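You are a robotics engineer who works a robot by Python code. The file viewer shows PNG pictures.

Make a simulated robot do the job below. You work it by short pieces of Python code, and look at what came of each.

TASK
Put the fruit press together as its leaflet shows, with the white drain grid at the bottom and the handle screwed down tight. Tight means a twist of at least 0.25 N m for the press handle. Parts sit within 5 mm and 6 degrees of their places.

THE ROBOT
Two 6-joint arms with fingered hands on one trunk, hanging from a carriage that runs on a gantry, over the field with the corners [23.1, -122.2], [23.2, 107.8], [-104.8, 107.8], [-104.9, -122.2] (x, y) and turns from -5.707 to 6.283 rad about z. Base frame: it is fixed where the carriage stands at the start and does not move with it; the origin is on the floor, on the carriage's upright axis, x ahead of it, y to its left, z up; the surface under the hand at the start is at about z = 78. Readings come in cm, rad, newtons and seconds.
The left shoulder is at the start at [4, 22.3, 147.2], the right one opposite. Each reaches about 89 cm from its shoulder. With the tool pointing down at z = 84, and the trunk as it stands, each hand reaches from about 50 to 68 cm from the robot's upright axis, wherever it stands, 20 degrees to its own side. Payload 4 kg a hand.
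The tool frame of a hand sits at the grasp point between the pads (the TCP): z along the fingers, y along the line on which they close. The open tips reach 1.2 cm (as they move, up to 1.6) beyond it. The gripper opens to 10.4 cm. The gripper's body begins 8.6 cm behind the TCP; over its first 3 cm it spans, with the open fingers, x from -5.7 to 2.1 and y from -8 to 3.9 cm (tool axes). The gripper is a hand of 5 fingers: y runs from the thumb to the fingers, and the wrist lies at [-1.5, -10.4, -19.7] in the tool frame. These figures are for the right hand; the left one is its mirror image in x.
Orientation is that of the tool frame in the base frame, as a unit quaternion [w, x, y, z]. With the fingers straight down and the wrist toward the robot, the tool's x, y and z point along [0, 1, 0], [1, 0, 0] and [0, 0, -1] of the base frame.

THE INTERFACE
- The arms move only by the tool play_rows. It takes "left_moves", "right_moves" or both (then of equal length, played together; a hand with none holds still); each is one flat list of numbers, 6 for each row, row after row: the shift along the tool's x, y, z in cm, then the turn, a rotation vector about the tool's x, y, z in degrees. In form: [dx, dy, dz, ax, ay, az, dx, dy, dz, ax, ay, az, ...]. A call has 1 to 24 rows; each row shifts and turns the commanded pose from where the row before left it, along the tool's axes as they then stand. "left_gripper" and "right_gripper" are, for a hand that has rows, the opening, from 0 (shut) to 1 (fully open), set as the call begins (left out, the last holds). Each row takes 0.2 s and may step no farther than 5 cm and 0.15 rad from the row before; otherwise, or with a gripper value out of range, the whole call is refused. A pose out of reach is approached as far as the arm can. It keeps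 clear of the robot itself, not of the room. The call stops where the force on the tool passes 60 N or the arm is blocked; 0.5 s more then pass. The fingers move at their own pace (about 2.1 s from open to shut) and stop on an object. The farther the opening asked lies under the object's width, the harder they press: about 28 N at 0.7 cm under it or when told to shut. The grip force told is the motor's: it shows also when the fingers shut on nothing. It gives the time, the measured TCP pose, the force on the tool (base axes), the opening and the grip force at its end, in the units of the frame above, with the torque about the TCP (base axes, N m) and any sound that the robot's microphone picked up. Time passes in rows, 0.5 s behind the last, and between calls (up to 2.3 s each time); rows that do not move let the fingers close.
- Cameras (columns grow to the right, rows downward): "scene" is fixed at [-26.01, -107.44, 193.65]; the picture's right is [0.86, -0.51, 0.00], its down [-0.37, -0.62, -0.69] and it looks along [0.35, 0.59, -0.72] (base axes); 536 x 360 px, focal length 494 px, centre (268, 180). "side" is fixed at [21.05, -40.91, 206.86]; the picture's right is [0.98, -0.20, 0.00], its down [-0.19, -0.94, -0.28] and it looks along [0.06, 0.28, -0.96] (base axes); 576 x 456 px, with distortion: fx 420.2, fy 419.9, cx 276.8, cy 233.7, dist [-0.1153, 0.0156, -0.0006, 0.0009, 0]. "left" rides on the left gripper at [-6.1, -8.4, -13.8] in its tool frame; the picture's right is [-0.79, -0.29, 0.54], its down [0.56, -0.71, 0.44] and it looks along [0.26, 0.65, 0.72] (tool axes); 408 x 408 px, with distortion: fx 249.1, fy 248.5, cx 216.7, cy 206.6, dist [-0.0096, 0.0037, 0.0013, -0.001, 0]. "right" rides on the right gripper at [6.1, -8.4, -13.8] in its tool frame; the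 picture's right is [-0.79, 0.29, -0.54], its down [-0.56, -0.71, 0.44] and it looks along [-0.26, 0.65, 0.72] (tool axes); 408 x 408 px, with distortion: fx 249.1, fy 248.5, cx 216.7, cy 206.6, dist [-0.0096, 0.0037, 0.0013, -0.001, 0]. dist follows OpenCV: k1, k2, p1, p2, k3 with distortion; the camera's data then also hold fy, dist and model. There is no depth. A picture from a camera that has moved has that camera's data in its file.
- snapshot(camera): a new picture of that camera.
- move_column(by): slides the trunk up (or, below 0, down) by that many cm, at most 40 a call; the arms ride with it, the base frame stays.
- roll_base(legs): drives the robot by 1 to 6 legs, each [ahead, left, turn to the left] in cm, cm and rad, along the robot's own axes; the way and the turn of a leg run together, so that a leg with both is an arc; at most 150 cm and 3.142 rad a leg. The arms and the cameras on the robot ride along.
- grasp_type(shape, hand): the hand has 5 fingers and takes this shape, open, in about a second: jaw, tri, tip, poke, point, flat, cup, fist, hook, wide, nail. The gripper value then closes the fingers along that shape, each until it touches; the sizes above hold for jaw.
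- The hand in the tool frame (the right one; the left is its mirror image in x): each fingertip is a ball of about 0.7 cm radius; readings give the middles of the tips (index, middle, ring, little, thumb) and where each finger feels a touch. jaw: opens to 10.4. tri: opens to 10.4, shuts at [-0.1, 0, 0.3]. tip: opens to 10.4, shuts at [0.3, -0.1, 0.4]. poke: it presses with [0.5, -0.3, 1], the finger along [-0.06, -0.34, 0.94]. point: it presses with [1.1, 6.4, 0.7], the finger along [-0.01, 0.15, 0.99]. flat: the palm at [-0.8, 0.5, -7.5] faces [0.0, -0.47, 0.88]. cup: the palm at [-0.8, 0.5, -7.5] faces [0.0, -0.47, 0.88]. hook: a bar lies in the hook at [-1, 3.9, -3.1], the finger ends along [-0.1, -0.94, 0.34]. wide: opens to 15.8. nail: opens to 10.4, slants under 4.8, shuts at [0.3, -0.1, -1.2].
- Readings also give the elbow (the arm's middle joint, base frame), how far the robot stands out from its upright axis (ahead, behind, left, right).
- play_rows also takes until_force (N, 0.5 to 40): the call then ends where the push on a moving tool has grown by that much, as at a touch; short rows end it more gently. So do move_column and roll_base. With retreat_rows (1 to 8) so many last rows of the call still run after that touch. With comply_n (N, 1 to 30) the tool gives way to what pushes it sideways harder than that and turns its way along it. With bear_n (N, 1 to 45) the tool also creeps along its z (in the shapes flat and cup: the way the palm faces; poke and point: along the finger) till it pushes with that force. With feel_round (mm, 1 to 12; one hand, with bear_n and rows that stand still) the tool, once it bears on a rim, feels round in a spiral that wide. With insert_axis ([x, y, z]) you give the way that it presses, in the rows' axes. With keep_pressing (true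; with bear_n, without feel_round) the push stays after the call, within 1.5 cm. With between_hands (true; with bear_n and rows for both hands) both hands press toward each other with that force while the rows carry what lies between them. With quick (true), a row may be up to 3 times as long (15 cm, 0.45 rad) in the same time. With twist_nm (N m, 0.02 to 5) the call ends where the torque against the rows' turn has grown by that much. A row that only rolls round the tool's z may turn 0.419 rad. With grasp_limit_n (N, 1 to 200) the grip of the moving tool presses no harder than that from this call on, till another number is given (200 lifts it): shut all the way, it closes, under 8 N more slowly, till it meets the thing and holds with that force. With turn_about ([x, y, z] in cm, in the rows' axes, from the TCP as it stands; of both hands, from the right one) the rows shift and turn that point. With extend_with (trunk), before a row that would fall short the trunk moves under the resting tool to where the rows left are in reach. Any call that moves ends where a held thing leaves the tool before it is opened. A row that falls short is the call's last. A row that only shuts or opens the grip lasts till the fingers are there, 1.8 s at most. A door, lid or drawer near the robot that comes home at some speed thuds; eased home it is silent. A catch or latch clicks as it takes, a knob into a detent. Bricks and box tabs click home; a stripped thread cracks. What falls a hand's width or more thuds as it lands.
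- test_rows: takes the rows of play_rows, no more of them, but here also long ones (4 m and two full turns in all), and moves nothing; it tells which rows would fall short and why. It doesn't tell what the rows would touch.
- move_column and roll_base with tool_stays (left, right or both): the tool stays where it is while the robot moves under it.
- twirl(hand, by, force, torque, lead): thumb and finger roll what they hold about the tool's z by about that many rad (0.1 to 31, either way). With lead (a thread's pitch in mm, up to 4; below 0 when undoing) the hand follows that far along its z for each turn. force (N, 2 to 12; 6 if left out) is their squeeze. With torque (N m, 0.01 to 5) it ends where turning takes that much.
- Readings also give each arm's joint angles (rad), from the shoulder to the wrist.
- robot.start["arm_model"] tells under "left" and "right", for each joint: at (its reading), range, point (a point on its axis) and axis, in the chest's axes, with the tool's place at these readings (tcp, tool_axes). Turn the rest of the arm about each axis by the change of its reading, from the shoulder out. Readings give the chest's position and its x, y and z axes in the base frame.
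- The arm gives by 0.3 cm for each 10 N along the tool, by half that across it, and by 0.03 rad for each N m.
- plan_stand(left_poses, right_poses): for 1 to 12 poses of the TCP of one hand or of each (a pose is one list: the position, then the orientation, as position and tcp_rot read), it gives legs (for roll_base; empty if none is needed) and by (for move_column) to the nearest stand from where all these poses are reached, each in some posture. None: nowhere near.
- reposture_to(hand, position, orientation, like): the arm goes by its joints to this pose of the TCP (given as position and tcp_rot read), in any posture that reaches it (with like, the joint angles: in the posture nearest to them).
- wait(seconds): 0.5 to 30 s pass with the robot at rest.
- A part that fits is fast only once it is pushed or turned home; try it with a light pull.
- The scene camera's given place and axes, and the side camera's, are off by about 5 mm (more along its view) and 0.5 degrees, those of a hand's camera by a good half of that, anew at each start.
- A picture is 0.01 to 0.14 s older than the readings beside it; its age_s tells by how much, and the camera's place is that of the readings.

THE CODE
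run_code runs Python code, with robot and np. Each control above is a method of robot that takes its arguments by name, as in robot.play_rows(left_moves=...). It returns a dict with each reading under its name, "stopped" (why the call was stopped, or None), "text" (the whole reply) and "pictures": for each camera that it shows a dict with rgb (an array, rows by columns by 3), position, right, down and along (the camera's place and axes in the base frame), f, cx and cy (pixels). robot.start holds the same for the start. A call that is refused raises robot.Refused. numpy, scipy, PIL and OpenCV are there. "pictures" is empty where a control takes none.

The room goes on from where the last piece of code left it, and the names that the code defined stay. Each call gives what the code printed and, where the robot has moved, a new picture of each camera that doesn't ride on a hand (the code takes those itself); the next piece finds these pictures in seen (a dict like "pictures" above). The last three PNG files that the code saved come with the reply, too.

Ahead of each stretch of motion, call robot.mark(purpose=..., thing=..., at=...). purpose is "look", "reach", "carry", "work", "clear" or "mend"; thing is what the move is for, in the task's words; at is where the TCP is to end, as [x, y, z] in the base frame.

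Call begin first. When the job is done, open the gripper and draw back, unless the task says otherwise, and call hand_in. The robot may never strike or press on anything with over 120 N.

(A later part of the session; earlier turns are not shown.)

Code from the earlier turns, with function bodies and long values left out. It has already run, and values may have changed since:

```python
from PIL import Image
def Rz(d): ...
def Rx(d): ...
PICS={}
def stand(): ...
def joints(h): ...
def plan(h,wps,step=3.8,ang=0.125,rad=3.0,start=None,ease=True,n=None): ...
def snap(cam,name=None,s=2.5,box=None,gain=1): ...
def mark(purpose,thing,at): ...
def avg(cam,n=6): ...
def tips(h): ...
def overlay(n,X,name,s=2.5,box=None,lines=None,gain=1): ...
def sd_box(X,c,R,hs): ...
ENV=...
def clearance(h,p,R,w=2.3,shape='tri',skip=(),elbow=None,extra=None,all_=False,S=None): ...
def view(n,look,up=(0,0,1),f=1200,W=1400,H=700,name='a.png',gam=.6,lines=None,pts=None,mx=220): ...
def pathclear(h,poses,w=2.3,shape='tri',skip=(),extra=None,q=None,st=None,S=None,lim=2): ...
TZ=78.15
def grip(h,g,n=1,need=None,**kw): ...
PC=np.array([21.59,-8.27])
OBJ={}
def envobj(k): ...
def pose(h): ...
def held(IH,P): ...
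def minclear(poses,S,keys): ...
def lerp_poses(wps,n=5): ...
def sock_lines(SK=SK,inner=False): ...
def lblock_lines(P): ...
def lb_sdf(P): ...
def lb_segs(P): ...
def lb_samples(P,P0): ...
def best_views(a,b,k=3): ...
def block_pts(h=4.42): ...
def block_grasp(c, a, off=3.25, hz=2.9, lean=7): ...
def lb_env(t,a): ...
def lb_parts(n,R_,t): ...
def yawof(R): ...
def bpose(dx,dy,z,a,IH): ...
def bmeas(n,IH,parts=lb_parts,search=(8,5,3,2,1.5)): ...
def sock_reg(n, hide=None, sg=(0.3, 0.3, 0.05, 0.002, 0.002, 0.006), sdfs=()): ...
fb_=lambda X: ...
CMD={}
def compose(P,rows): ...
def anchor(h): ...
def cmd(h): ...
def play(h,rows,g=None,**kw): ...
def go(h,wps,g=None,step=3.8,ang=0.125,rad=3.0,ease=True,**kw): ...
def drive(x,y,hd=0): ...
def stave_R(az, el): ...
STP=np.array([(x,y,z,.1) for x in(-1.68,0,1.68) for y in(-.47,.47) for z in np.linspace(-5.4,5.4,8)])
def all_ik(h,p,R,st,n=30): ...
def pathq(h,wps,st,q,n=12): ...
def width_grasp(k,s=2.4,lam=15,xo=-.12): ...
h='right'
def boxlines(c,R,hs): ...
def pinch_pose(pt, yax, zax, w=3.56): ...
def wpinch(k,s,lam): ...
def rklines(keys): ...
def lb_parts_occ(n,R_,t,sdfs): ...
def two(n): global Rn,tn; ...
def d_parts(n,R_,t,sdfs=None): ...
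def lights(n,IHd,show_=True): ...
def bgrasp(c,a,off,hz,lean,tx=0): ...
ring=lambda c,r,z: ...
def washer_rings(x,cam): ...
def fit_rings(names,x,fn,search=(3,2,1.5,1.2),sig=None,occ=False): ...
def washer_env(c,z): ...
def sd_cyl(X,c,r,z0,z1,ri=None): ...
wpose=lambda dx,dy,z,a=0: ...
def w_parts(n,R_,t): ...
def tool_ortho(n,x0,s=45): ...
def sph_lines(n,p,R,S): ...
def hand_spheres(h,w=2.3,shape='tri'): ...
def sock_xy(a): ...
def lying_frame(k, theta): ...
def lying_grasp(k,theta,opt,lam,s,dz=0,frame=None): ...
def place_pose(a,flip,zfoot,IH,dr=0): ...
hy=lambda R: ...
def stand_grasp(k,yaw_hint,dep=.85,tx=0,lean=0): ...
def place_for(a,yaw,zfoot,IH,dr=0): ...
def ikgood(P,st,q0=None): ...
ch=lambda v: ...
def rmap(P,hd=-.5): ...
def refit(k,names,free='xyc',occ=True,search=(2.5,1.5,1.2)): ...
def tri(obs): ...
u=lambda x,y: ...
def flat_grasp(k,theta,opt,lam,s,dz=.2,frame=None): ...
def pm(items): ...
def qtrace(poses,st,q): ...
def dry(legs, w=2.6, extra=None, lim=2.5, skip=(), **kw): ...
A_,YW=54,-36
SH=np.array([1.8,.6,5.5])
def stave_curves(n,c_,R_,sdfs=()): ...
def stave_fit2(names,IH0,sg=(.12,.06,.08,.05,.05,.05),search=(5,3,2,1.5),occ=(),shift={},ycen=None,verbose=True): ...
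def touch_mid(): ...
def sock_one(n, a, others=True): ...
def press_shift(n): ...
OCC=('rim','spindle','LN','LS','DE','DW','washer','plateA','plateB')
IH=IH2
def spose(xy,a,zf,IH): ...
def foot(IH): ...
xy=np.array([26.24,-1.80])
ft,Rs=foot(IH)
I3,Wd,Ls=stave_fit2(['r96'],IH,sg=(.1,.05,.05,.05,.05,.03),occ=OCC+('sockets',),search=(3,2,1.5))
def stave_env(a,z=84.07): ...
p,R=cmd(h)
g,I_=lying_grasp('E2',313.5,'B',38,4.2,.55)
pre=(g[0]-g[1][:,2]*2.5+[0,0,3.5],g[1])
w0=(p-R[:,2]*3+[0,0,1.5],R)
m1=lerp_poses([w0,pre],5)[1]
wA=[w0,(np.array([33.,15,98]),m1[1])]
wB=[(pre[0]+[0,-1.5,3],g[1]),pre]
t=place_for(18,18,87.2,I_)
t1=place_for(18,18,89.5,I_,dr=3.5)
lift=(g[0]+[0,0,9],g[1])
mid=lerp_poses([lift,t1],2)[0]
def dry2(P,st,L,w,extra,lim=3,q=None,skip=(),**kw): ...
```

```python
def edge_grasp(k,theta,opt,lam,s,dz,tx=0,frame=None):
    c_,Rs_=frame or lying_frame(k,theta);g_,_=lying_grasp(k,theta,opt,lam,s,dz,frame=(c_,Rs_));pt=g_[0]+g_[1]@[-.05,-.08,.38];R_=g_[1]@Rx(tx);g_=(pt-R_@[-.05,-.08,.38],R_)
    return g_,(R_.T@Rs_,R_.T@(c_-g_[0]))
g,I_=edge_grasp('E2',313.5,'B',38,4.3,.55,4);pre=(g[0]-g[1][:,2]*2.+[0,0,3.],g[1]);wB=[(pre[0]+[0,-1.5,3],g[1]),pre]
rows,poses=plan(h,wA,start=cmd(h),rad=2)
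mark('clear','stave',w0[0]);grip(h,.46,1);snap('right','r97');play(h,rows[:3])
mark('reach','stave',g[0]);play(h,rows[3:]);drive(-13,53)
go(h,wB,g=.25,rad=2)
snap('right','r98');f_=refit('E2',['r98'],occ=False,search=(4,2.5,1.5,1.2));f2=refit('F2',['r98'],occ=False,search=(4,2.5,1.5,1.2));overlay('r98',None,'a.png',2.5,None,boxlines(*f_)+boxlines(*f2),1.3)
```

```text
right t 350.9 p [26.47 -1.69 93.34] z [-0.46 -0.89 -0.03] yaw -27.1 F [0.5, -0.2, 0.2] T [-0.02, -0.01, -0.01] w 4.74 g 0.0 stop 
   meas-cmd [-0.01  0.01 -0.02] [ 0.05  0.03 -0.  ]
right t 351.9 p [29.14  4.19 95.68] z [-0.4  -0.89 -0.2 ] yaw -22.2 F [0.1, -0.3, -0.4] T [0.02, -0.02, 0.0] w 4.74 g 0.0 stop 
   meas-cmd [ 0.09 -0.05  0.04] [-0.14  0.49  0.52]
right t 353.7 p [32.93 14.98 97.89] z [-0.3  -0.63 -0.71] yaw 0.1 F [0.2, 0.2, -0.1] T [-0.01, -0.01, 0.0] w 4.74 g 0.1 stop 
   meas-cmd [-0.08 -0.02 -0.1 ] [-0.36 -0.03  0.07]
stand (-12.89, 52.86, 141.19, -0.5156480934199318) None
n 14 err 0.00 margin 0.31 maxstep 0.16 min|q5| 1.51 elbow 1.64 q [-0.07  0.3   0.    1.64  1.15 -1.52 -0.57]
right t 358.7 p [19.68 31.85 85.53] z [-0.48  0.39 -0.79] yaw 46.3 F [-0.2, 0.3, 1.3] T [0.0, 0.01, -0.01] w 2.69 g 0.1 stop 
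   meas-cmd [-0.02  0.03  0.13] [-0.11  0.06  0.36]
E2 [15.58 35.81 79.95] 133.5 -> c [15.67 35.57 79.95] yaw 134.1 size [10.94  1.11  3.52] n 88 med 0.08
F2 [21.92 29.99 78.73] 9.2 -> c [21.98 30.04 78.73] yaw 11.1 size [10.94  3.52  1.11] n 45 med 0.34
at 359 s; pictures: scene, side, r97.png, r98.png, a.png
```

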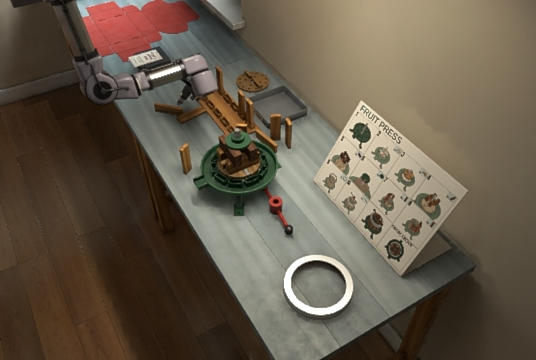

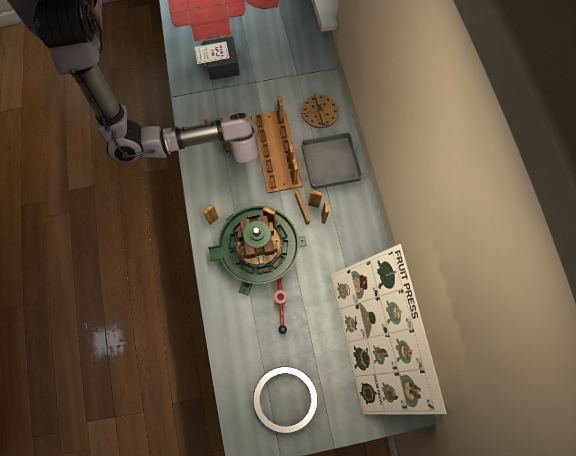

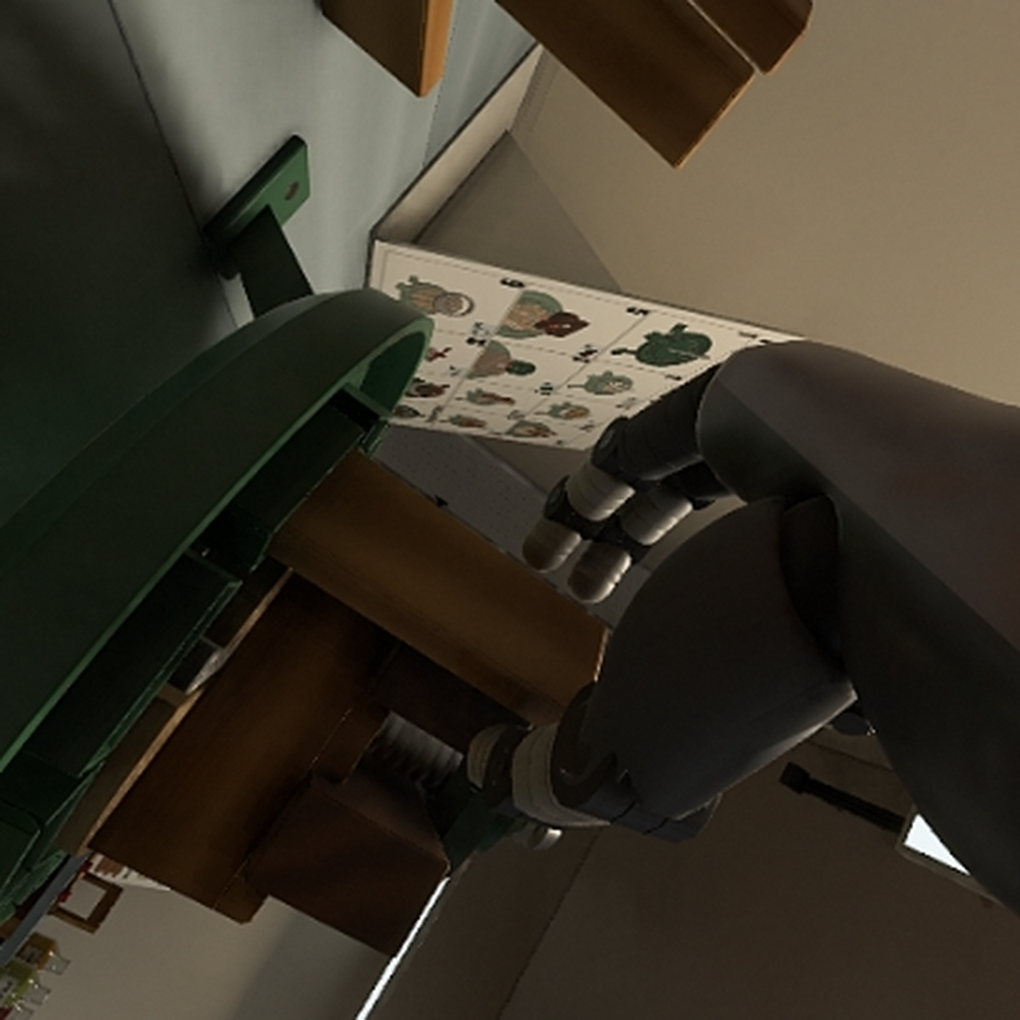

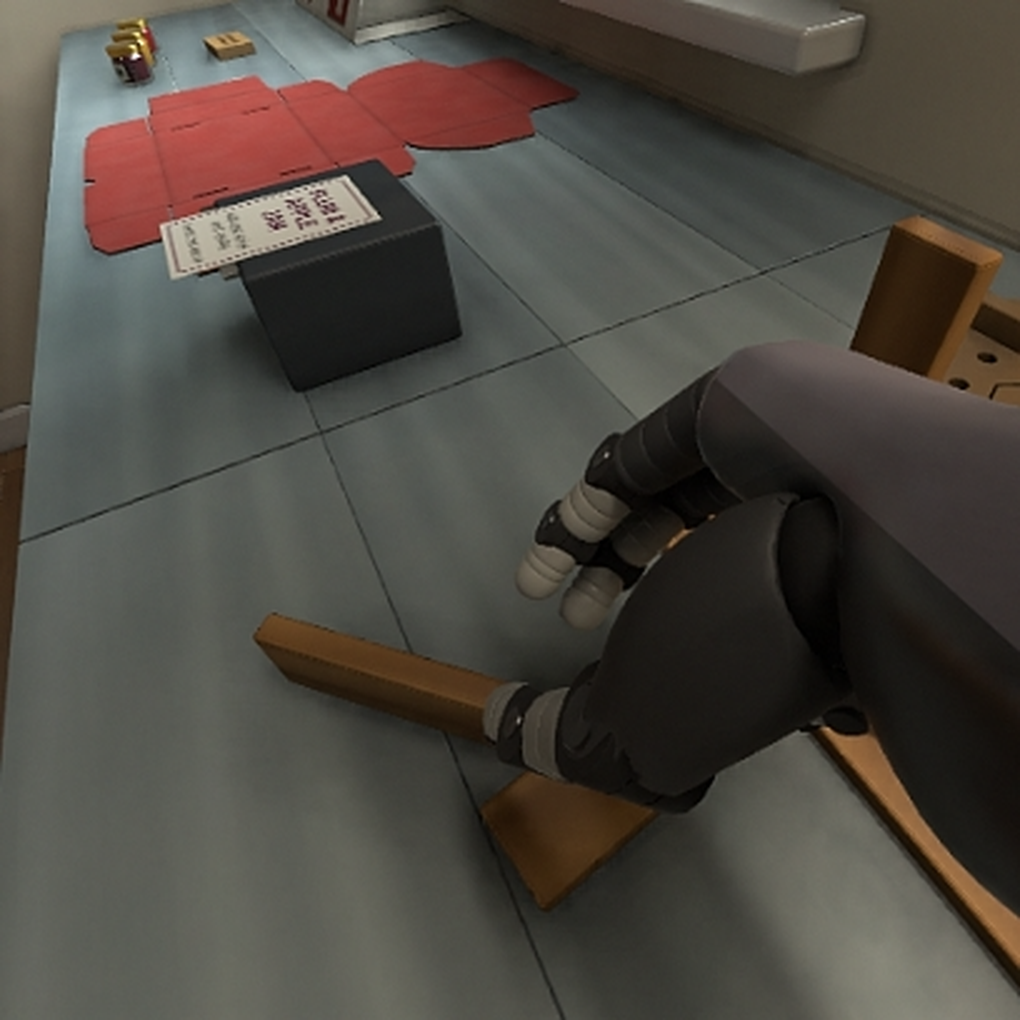

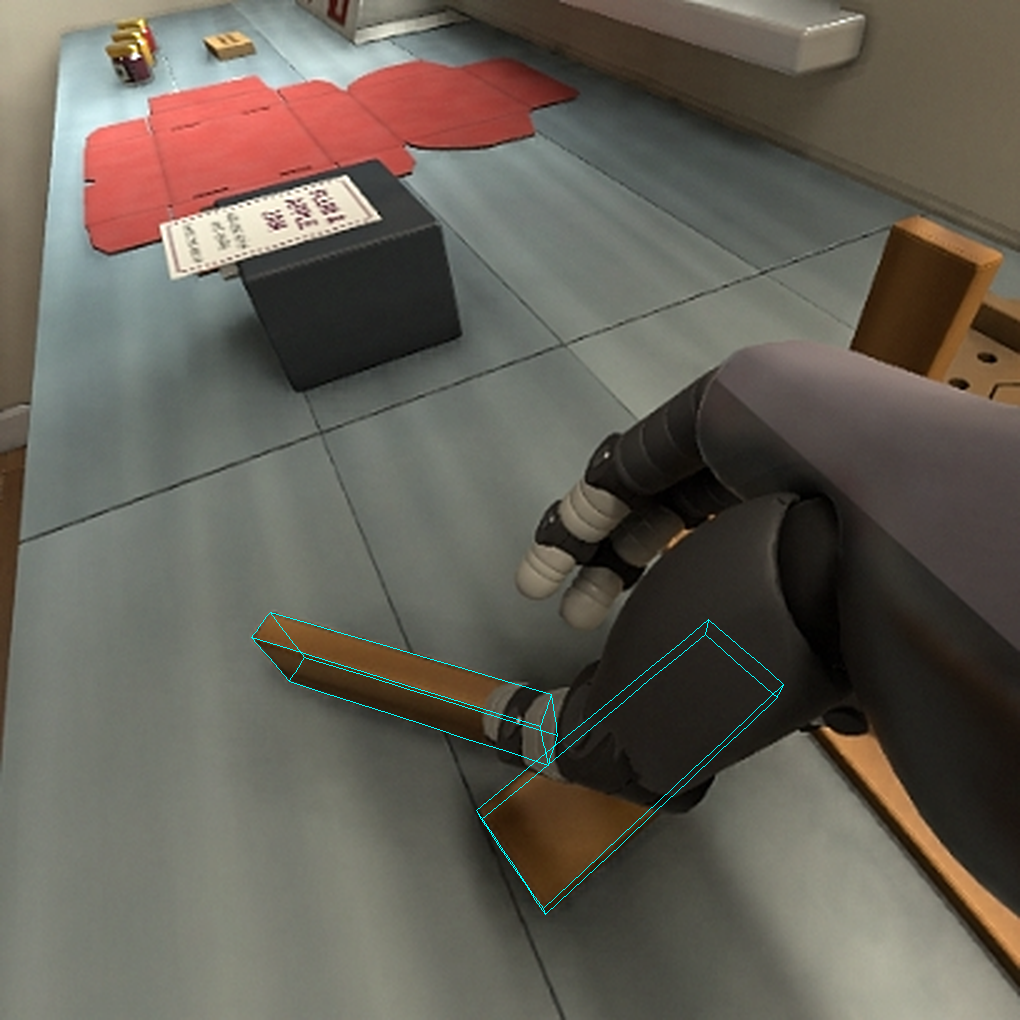

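```python
OBJ['E2']=(np.array([15.61,35.65,TZ+1.8]),Rz(133.9),OBJ['E2'][2]);envobj('E2');fr=lying_frame('E2',313.9)
g,I_=edge_grasp('E2',313.9,'B',38,4.25,.5,4)
go(h,[(g[0]+[0,0,1.8],g[1]),g],step=1.4,rad=1)
print((tips(h)[[0,1,4]]-fr[0])@fr[1])
r=grip(h,0,3,need=10,grasp_limit_n=18);print((tips(h)[[0,1,4]]-fr[0])@fr[1])
p,R=pose(h);IH=(R.T@fr[1],R.T@(fr[0]-p));ENV.pop('E2',None)
snap('right','r99');IH,Wd,Ls=stave_fit2(['r99'],IH,sg=(.1,.15,.1,.04,.02,.05),ycen=(1,touch_mid()));overlay('r99',None,'a.png',2.5,None,Ls,1.3)
```

```text
n 6 err 0.01 margin 0.49 maxstep 0.04 min|q5| 1.47 elbow 1.47 q [-0.04  0.24  0.    1.47  1.1  -1.47 -0.7 ]
right t 360.3 p [18.67 32.6  80.79] z [-0.48  0.39 -0.79] yaw 46.3 F [-0.2, 0.3, 0.0] T [0.01, -0.02, -0.01] w 2.69 g 0.0 stop 
   meas-cmd [-0.1   0.08  0.01] [-0.08 -0.01 -0.03]
[[ 0.83 -2.08  3.5 ]
 [-0.15 -2.05  4.88]
 [ 0.79  2.06  4.23]]
right t 362.0 p [18.66 32.6  80.81] z [-0.48  0.39 -0.79] yaw 46.3 F [-0.3, -0.2, 0.3] T [0.02, 0.02, -0.02] w 0.76 g 17.5 stop 
    right_touch: [[0.6, 0.53, 0.44], [-0.97, 0.33, 0.31], -, -, [-0.03, -0.79, 0.24]]
   meas-cmd [-0.07  0.05  0.04] [-0.07 -0.01 -0.03]
[[ 0.87 -0.89  3.56]
 [-0.14 -0.94  4.82]
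 [ 0.77  1.08  4.29]]
in hand dx [-0.02 -0.12  0.04] deg [ 1.85 -0.09  2.43] | axis [ 0.68 -0.73  0.01] foot [11.78 39.6  79.87] +- [0.03 0.09 0.09] yaw 48.4 n 223
at 362 s; pictures: scene, side, r99.png, a.png
```

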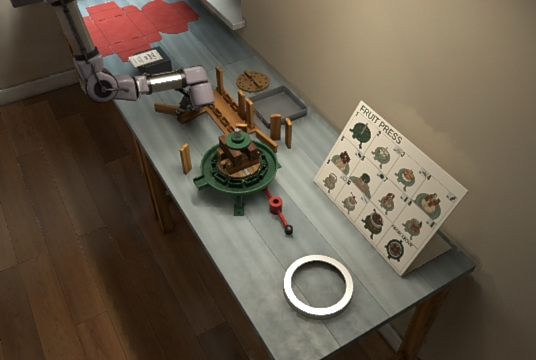

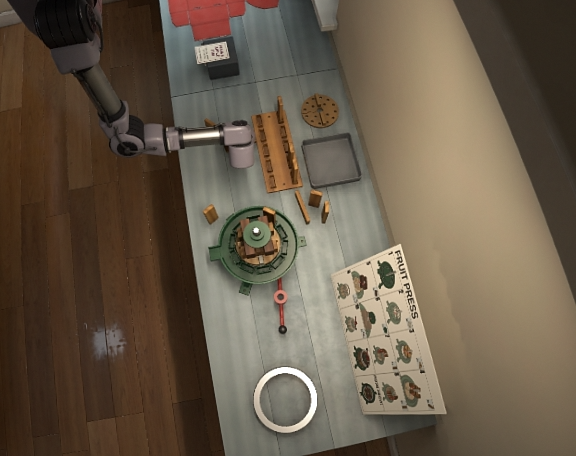

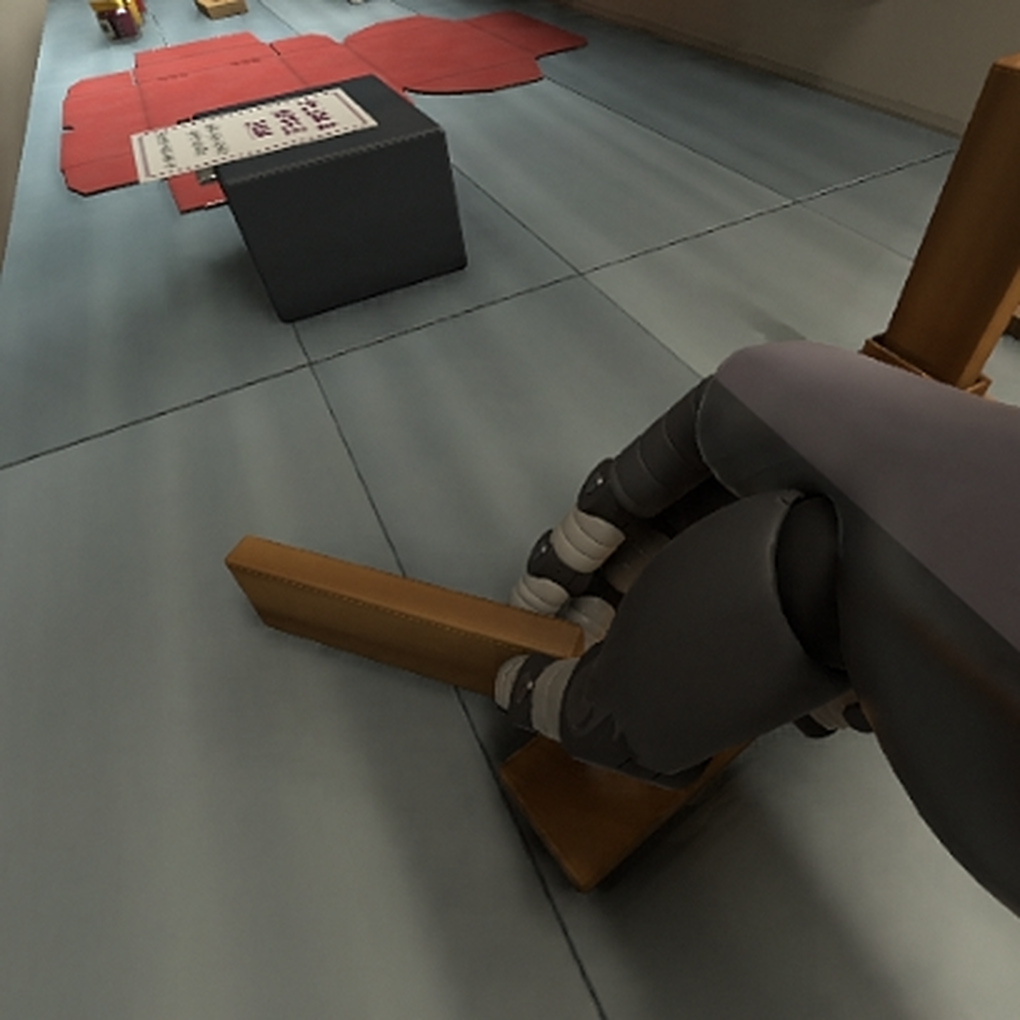

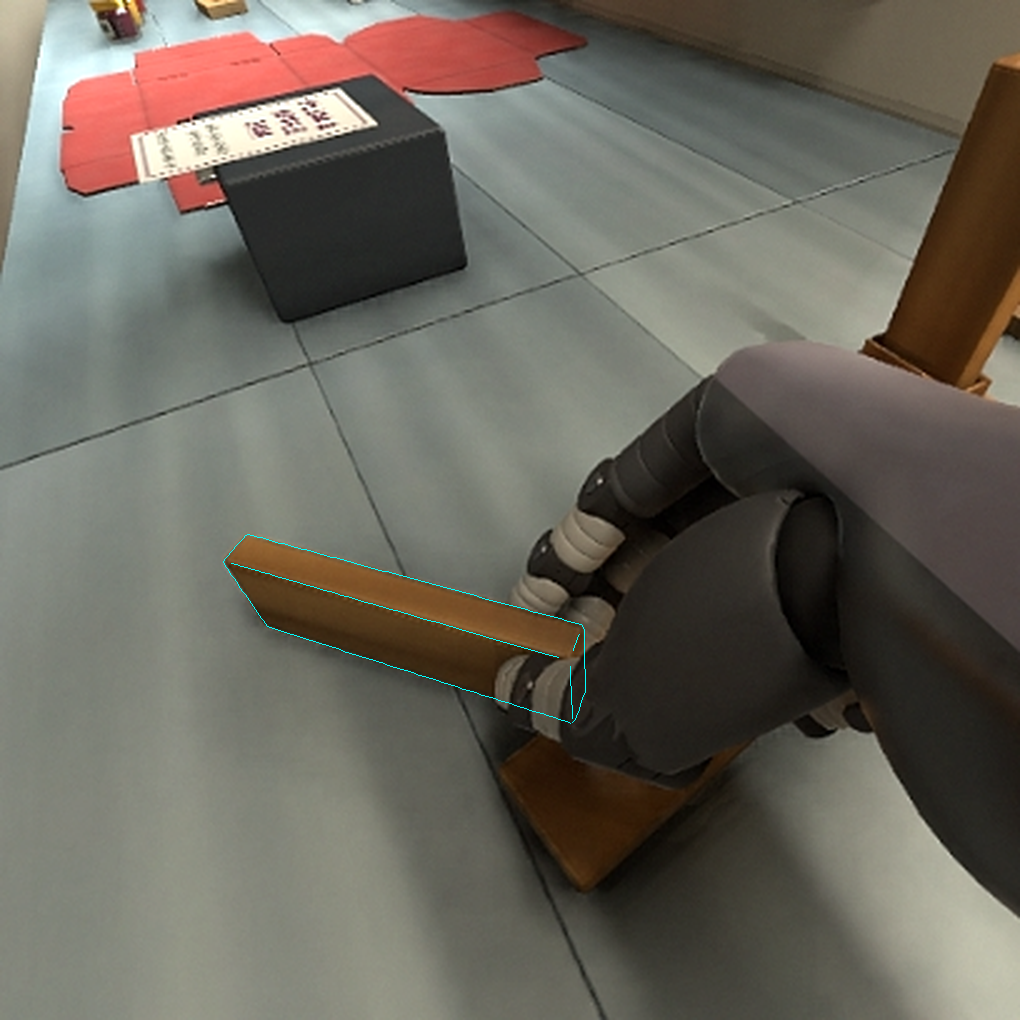

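```python
A_,YW=18,18
def minc(poses,w,extra,skip=(),q=None):
    o=pathclear(h,poses,w=w,extra=extra,lim=2.5,skip=skip);return min([v[0] for k,v in o.items() if k not in('table',)]+[9])
p,R=cmd(h);t=place_for(A_,YW,87.3,IH,dr=.15);t1=place_for(A_,YW,89.5,IH,dr=3.)
lift=(p+[0,.3,8],R);mid=lerp_poses([lift,t1],2)[0]
wA=[lift,(mid[0]+[3,0,8],mid[1]),(t1[0]+[.5,1,3.5],t1[1]),t1,t]
rows,poses=plan(h,wA,start=cmd(h),rad=2,step=3.5);qtrace(poses,stand(),joints(h));print(np.round(minclear(poses,np.vstack([hand_spheres(h,.6),held(IH,STP)]),['s54','Sa','Sb','Sd','Se','DE','spindle','rim']),1))
assert minc(poses,.6,held(IH,STP))>.6
mark('carry','stave',place_for(A_,YW,85.3,IH)[0]);play(h,rows)
OCC=('rim','spindle','LN','LS','DE','DW','washer','plateA','plateB')
def premeas(n,IH,a,axis=1,sg=(.08,.08,.08,.03,.03,.03),gain=1.4,fixed=False):
    snap('right',n);occ=OCC+tuple(k for k in ENV if k[0]=='s' and k[1:].isdigit());names=[n]
    if fixed: PICS['SD'+n]=avg('side',6);PICS['SC'+n]=avg('scene',6);names+=['SD'+n,'SC'+n]
    I2,Wd,Ls=stave_fit2(names,IH,sg=sg,occ=occ,ycen=(axis,touch_mid()))
    ENV['held']=lambda X:sd_box(X,Wd[0],Wd[1],SH)
    try: sh,L2_=sock_one(n,a)
    except Exception as e: sh,L2_=np.zeros(3),[];print('no socket seen')
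    del ENV['held'];xy=sock_xy(a)+sh[:2];ft=Wd[0]-5.5*Wd[1][:,2];print('socket',xy,sh,'foot-socket radial, tangential',Rz(a)[:2,:2].T@(ft[:2]-xy))
    overlay(n,None,'a.png',2.5,None,Ls+L2_,gain);return I2,xy
IH,xy=premeas('r100',IH,A_)
```

```text
e 0.00 margin 0.36 q1 0.26..0.74 q3 1.56..2.16 q5 -1.55..-0.66 dj 0.16
[10.5 10.7 10.9 10.1  9.7 10.1 10.6 10.6 11.1 11.6 10.7  9.5  8.2  6.2  4.2  3.2  3.1  2.6  1.7  1.2]
clear {'table': (1.7, 'sph41', 'row0'), 'F2': (0.63, 'sph56', 'row0'), 'sockets': (1.0, 'sph41', 'row19'), 'plateA': (1.21, 'sph65', 'row19'), 'LN': (1.33, 'sph81', 'row19'), 's54': (1.21, 'sph84', 'row19')}
right t 366.5 p [29.13 -4.96 97.04] z [ 0.21 -0.76 -0.62] yaw 17.9 F [0.6, 0.2, -1.2] T [-0.02, 0.0, 0.02] w 0.72 g 18.3 stop 
    right_touch: [[0.57, 0.47, 0.44], [-0.97, 0.43, 0.38], -, -, [0.05, -0.73, 0.15]]
   meas-cmd [-0.01 -0.1  -0.07] [ 0.01 -0.01  0.17]
in hand dx [-0.03  0.01  0.04] deg [ 0.45 -0.7  -0.94] | axis [0.01 0.02 1.  ] foot [29.13 -6.09 87.24] +- [0.1  0.18 0.08] yaw 108.4 n 62
shift [ 0.05 -0.11  0.01] deg [ 0.01 -0.    0.01] n 44
socket [29.15 -5.94] [ 0.05 -0.11  0.01] foot-socket radial, tangential [-0.06 -0.14]
at 367 s; pictures: scene, side, r100.png, a.png
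```

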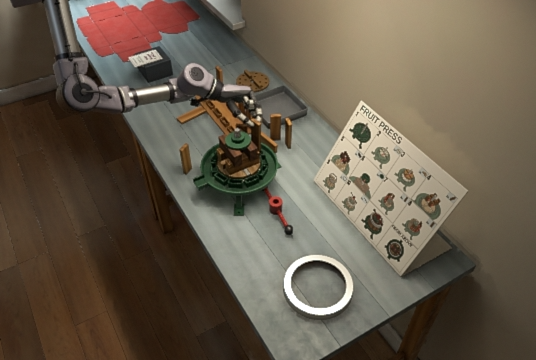

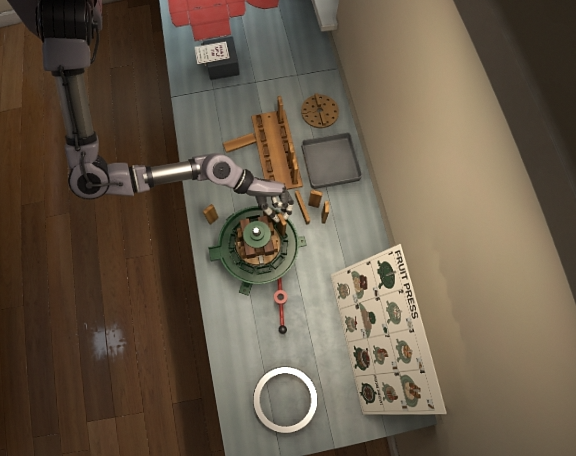

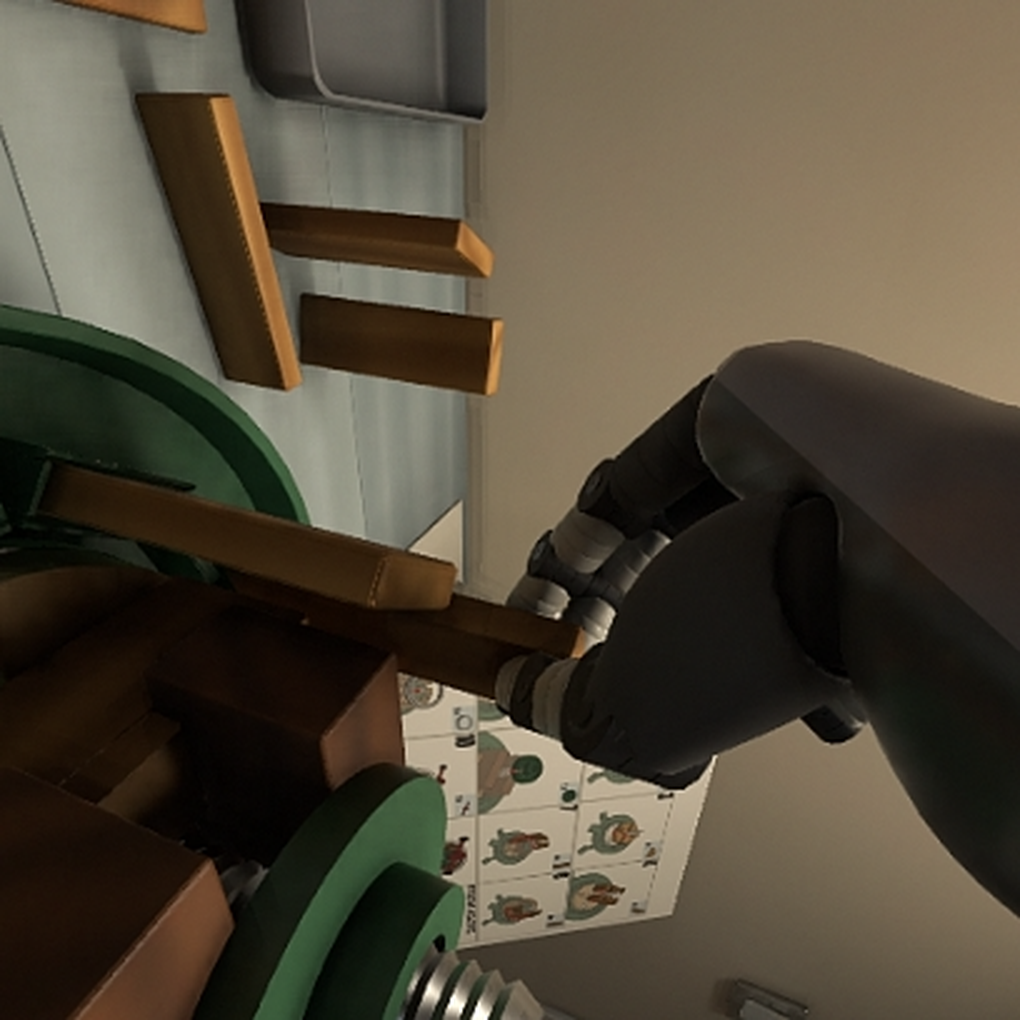

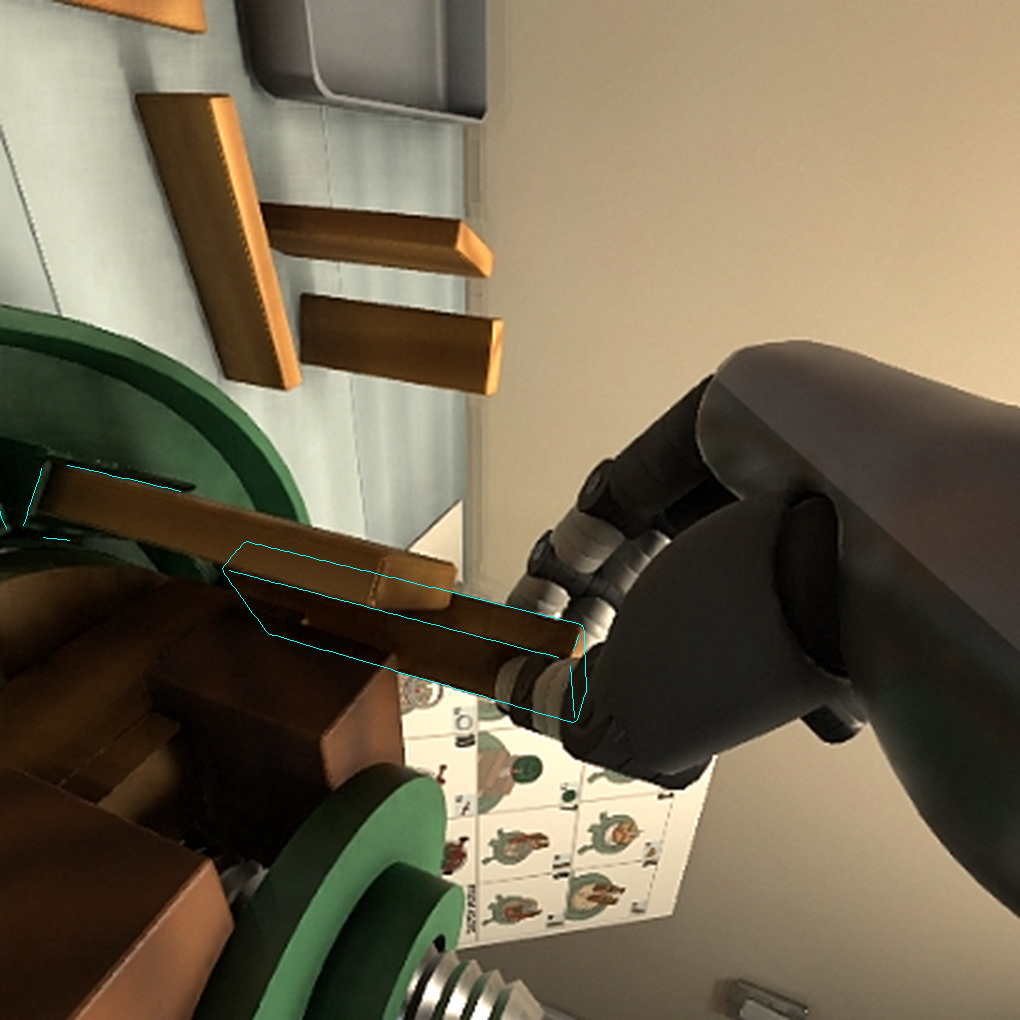

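```python
PICS['SD11']=avg('side',8);PICS['SC11']=avg('scene',8)
IHa=(PICS['r99']['tR'].T@Wd[1],PICS['r99']['tR'].T@(Wd[0]-PICS['r99']['tp']))
p,R=pose(h);print('as gripped',foot(IHa)[0],foot(IHa)[1][:,2])
I2,W2_,Ls=stave_fit2(['r100','SD11','SC11'],IHa,sg=(.04,.04,.04,.02,.02,.02),occ=OCC+('s54',),ycen=(1,touch_mid()),search=(2.5,2,1.5))
L=boxlines(*W2_,SH-.04)+sock_lines()+boxlines(np.r_[sock_xy(54),89.57],Rz(144),SH-.04)+[ring(PC,.65,99.85)];c0=np.r_[sock_xy(A_),91]
f1=lambda L:np.hstack([view('SD11',c0,up=(0,1,0),f=6000,W=700,H=700,name=None,lines=L,gam=.8)['img'],view('SC11',c0,f=7000,W=700,H=700,name=None,lines=L,gam=.8)['img']])
Image.fromarray(np.vstack([f1(L),f1(None)])).save('b.png')
```

```text
as gripped [29.24 -5.89 87.23] [-0. -0.  1.]
in hand dx [-0.   -0.01  0.  ] deg [ 1.07  0.49 -0.33] | axis [ 0.02 -0.    1.  ] foot [29.05 -5.87 87.23] +- [0.04 0.08 0.04] yaw 107.5 n 351
at 367 s; pictures: b.png
```

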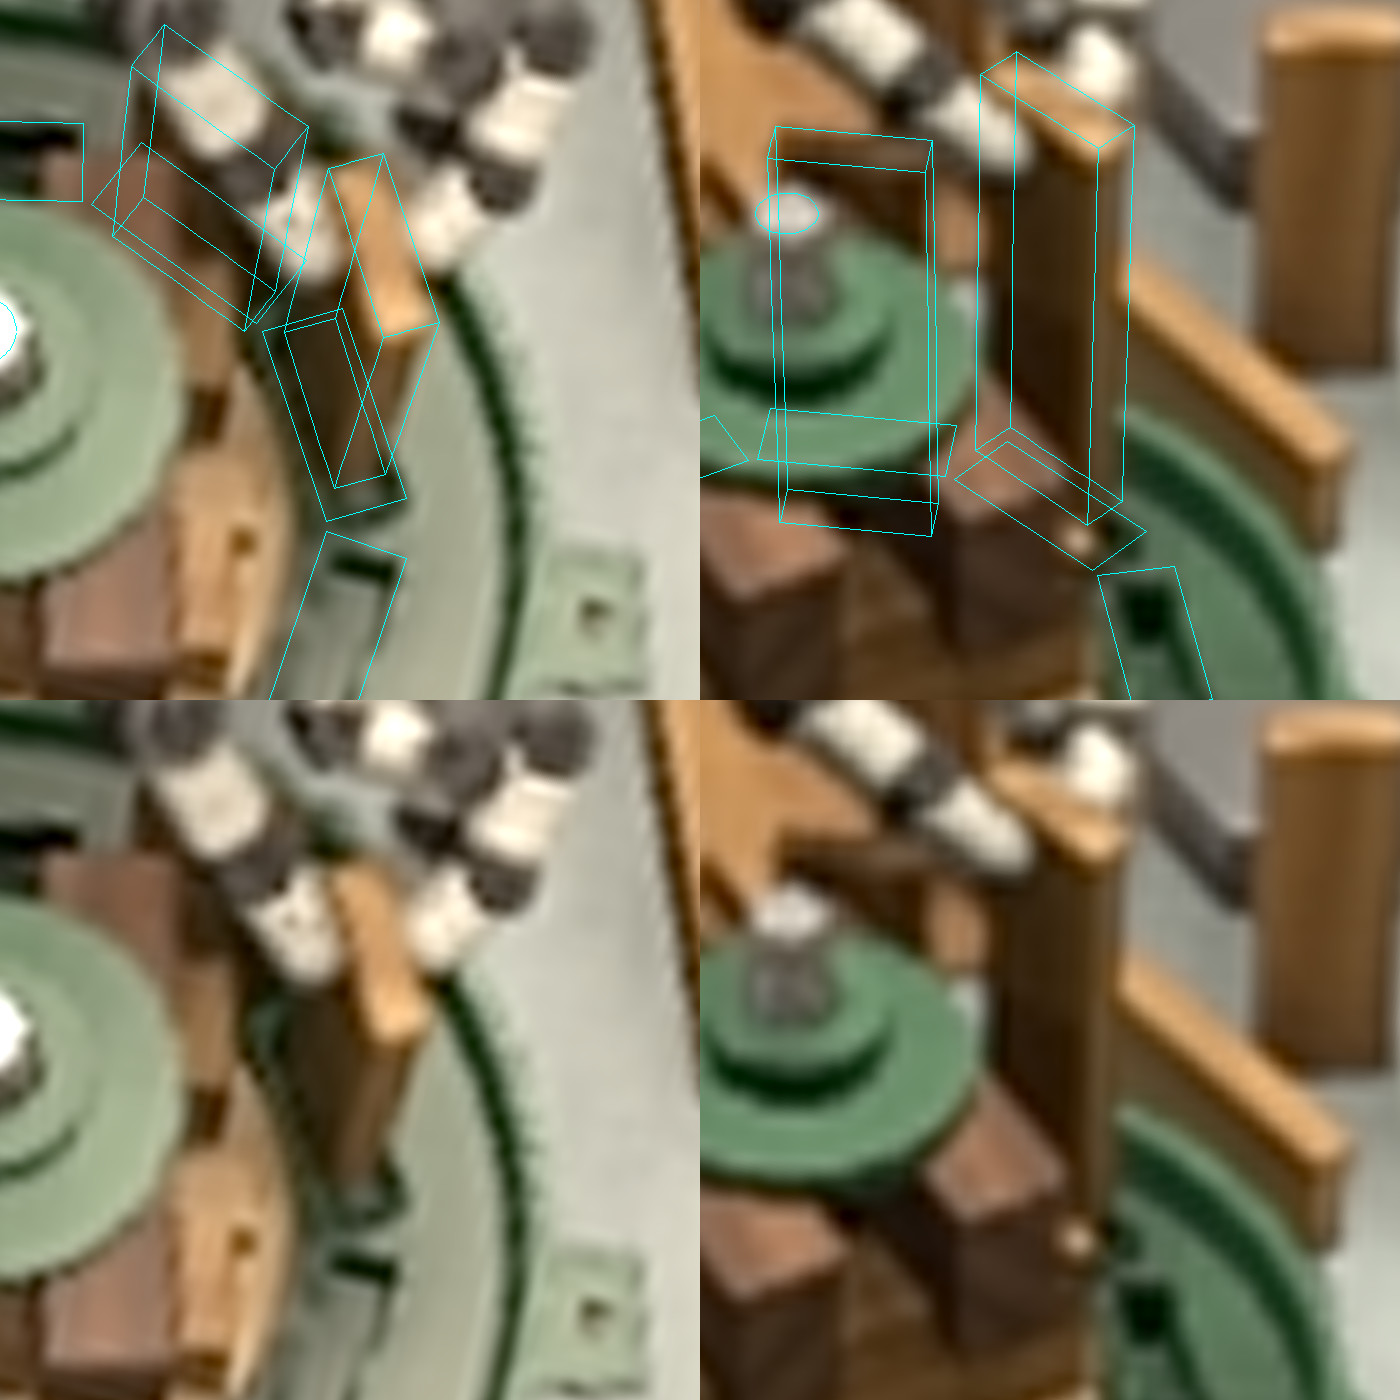

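```python
IH=I2;xy=sock_xy(A_)+[.02,-.02]
print([clearance(h,*spose(xy,A_,z_,IH),w=w_,all_=1.) for z_ in(85.3,85.) for w_ in(.7,2.)])
r=go(h,[spose(xy,A_,86.6,IH),spose(xy,A_,85.2,IH)],step=.35,rad=0,ease=False,until_force=3)
ft,Rs=foot(IH);print('foot',ft,'err',ft[:2]-xy,'yaw %.1f'%yawof(Rs),Rs[:,2]);snap('right','r101')
```

```text
[{'s54': (0.44, 21)}, {'DE': (0.55, 21), 's54': (0.8, 21)}, {'DE': (0.88, 21), 's54': (0.26, 21)}, {'DE': (0.35, 21), 's54': (0.66, 21)}]
n 6 err 0.01 margin 0.79 maxstep 0.03 min|q5| 0.57 elbow 1.65 q [-0.34  0.65  0.    1.65 -0.36 -0.57  0.05]
right t 368.2 p [28.95 -4.95 94.85] z [ 0.22 -0.76 -0.61] yaw 18.3 F [-0.5, 0.8, 0.3] T [0.04, 0.0, -0.01] w 0.71 g 18.5 stop 
    right_touch: [[0.55, 0.49, 0.39], [-0.98, 0.42, 0.42], -, -, [-0.09, -0.76, 0.23]]
   meas-cmd [-0.07 -0.03 -0.17] [ 0.07  0.04 -0.12]
foot [29.04 -5.87 85.03] err [-0.08 -0.02] yaw 107.9 [ 0. -0.  1.]
at 368 s; pictures: scene, side, r101.png
```

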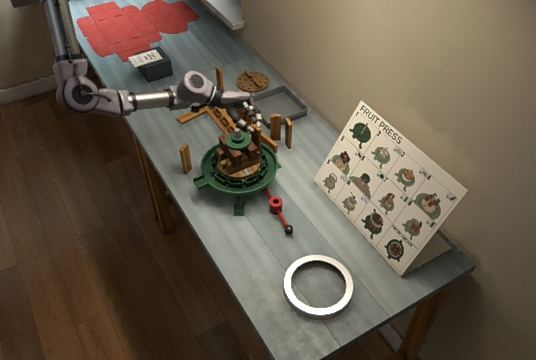

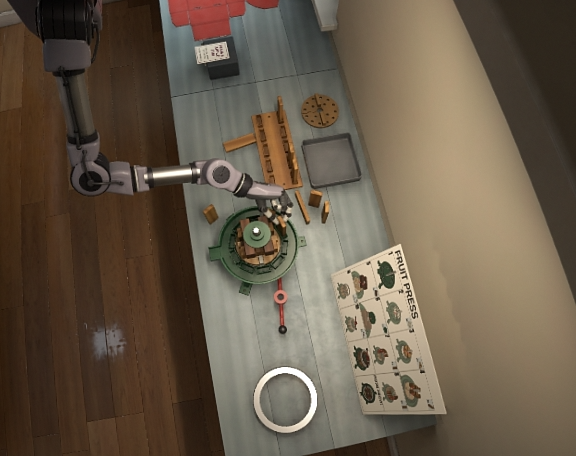

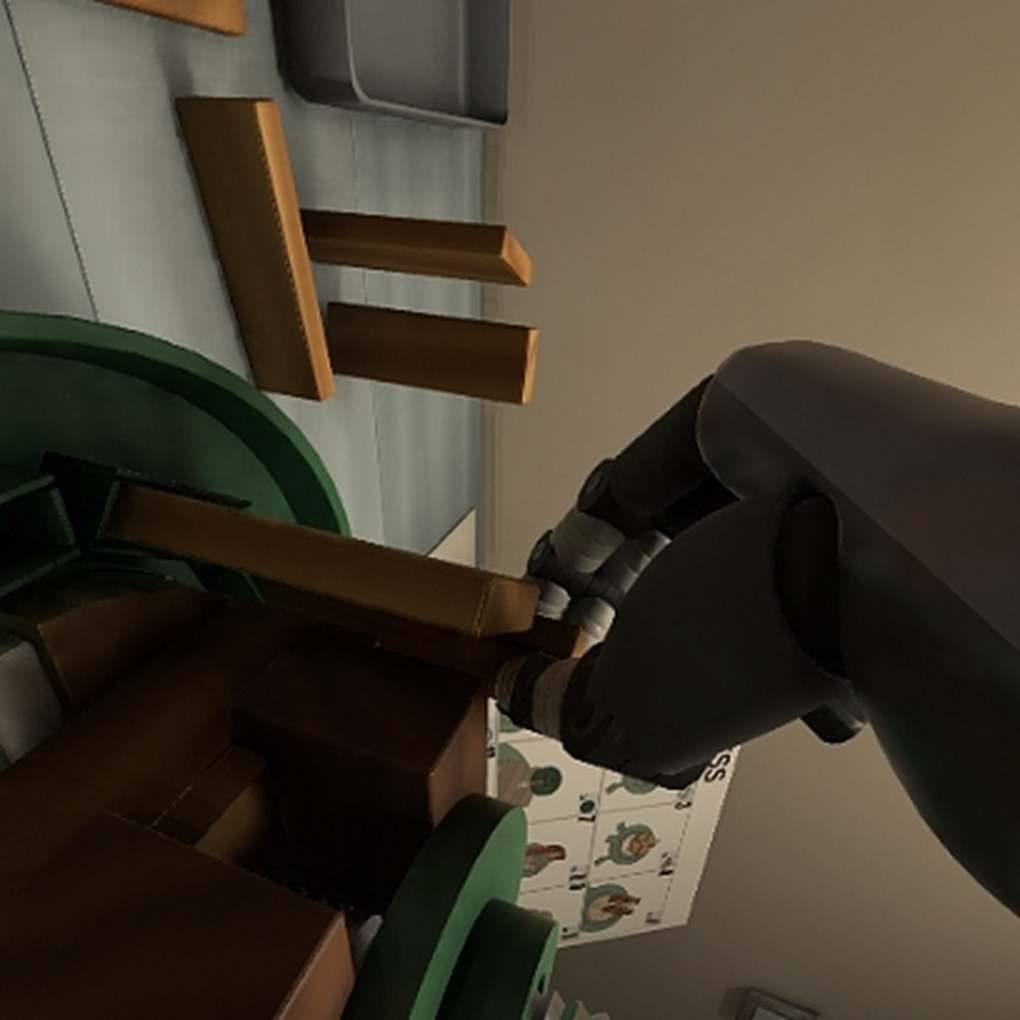

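```python
ENV['s18']=stave_env(18)
p,R=cmd(h);g,I_=flat_grasp('F2',189.5,'B',0,3.75);pre=(g[0]+[0,0,4.5],g[1])
w0=(p+[0,0,4],R);wA=[w0,(np.array([27.,4,100]),lerp_poses([w0,pre],2)[0][1])]
wB=[(pre[0]+[0,0,5],g[1]),pre]
dry([wA],w=1.9,lim=2);dry([wA,('drive',-18,76),wB,[g]],w=4.8,lim=3)
t=place_for(126,36,87.3,I_,dr=.1);t1=place_for(126,36,90,I_,dr=3)
for st in[(-13,45),(-13,55),(-20,55),(-27,55),(-27,65),(-20,45)]: print(st,ikgood(t,(*st,141.15,-.5)))
```

```text
11 rows clear {'DE': (1.82, 'sph20', 'row0'), 'washer': (1.92, 'sph20', 'row0'), 's54': (1.94, 'sph20', 'row0'), 's18': (0.73, 'sph0', 'row0')}
   e 0.00 margin 0.58 q1 0.33..0.73 q3 1.72..1.93 q5 -1.31..-0.61 dj 0.11
11 rows clear {'spindle': (2.93, 'sph21', 'row0'), 'DE': (1.08, 'sph20', 'row0'), 'washer': (0.65, 'sph20', 'row0'), 's54': (2.58, 'sph20', 'row0'), 's18': (1.99, 'sph0', 'row0')}
   e 0.00 margin 0.58 q1 0.33..0.73 q3 1.72..1.93 q5 -1.31..-0.61 dj 0.11
drive {} -> [ 21.9  27.1 100. ]
11 rows clear {}
   e 0.00 margin 0.53 q1 0.24..0.32 q3 1.53..1.91 q5 -1.47..-1.33 dj 0.11
2 rows clear {'table': (-0.0, 'sph0', 'row1'), 'F2': (0.38, 'sph20', 'row1')}
   e 0.00 margin 0.61 q1 0.21..0.22 q3 1.35..1.45 q5 -1.26..-1.19 dj 0.09
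(-13, 45) (0.39964546449188765, array([-0.75,  0.58,  0.  ,  1.62, -2.12, -0.77,  1.22]))
(-13, 55) (0.39538186543793463, array([-0.76,  0.8 ,  0.  ,  1.43, -2.05, -0.86,  1.45]))
(-20, 55) (np.float64(0.5886654168982123), array([-0.56,  0.76,  0.  ,  1.37, -2.1 , -0.7 ,  1.44]))
(-27, 55) (np.float64(0.45769375776073284), array([-0.34,  0.7 ,  0.  ,  1.28, -2.22, -0.56,  1.47]))
(-27, 65) (0.3946514378314969, array([-0.24,  0.84,  0.  ,  1.01, -2.47, -0.61,  1.87]))
(-20, 45) (np.float64(0.5342900985804797), array([-0.56,  0.54,  0.  ,  1.55, -2.11, -0.63,  1.17]))
at 368 s; pictures: none, as the robot has not moved
```

```python
rows,poses=plan(h,wA,start=cmd(h),rad=2)
mark('clear','stave',w0[0]);grip(h,.185,1);snap('right','r102');play(h,rows[:3])
mark('reach','stave',g[0]);play(h,rows[3:],.46);drive(-18,76)
go(h,wB,rad=2)
snap('right','r103');f_=refit('F2',['r103'],occ=False,search=(4,2.5,1.5,1.2));overlay('r103',None,'a.png',2.5,None,boxlines(*f_),1.3)
```

```text
right t 369.7 p [28.92 -4.97 94.86] z [ 0.22 -0.76 -0.61] yaw 18.2 F [0.5, 0.4, 0.0] T [-0.04, 0.01, 0.01] w 1.91 g 0.1 stop 
   meas-cmd [-0.08 -0.04 -0.11] [ 0.01  0.08 -0.1 ]
right t 370.8 p [28.5  -3.36 99.26] z [ 0.14 -0.73 -0.66] yaw 9.2 F [-0.9, -0.7, -0.1] T [0.01, -0.02, 0.01] w 1.84 g 0.0 stop 
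   meas-cmd [-0.11 -0.14  0.11] [ 0.16 -0.23 -0.31]
right t 372.9 p [ 26.97   4.05 100.04] z [-0.08 -0.48 -0.88] yaw -30.9 F [0.1, -0.3, -0.6] T [-0.01, 0.01, -0.01] w 4.54 g 0.1 stop 
   meas-cmd [0.   0.1  0.02] [-0.12  0.06 -0.02]
stand (-17.86, 75.5, 141.16, -0.5156480934199318) None
n 11 err 0.00 margin 0.53 maxstep 0.11 min|q5| 1.32 elbow 1.54 q [-0.13  0.23  0.    1.54 -0.43 -1.34  1.52]
right t 377.4 p [18.4  29.34 84.11] z [ 0.  0. -1.] yaw -80.5 F [0.7, -0.3, -0.3] T [0.01, 0.01, 0.0] w 4.54 g 0.0 stop 
   meas-cmd [0.12 0.04 0.3 ] [ 0.17 -0.06  0.  ]
F2 [21.92 29.99 78.73] 9.2 -> c [21.91 29.9  78.73] yaw 10.1 size [10.94  3.52  1.11] n 107 med 0.07
at 377 s; pictures: scene, side, r102.png, r103.png, a.png
```

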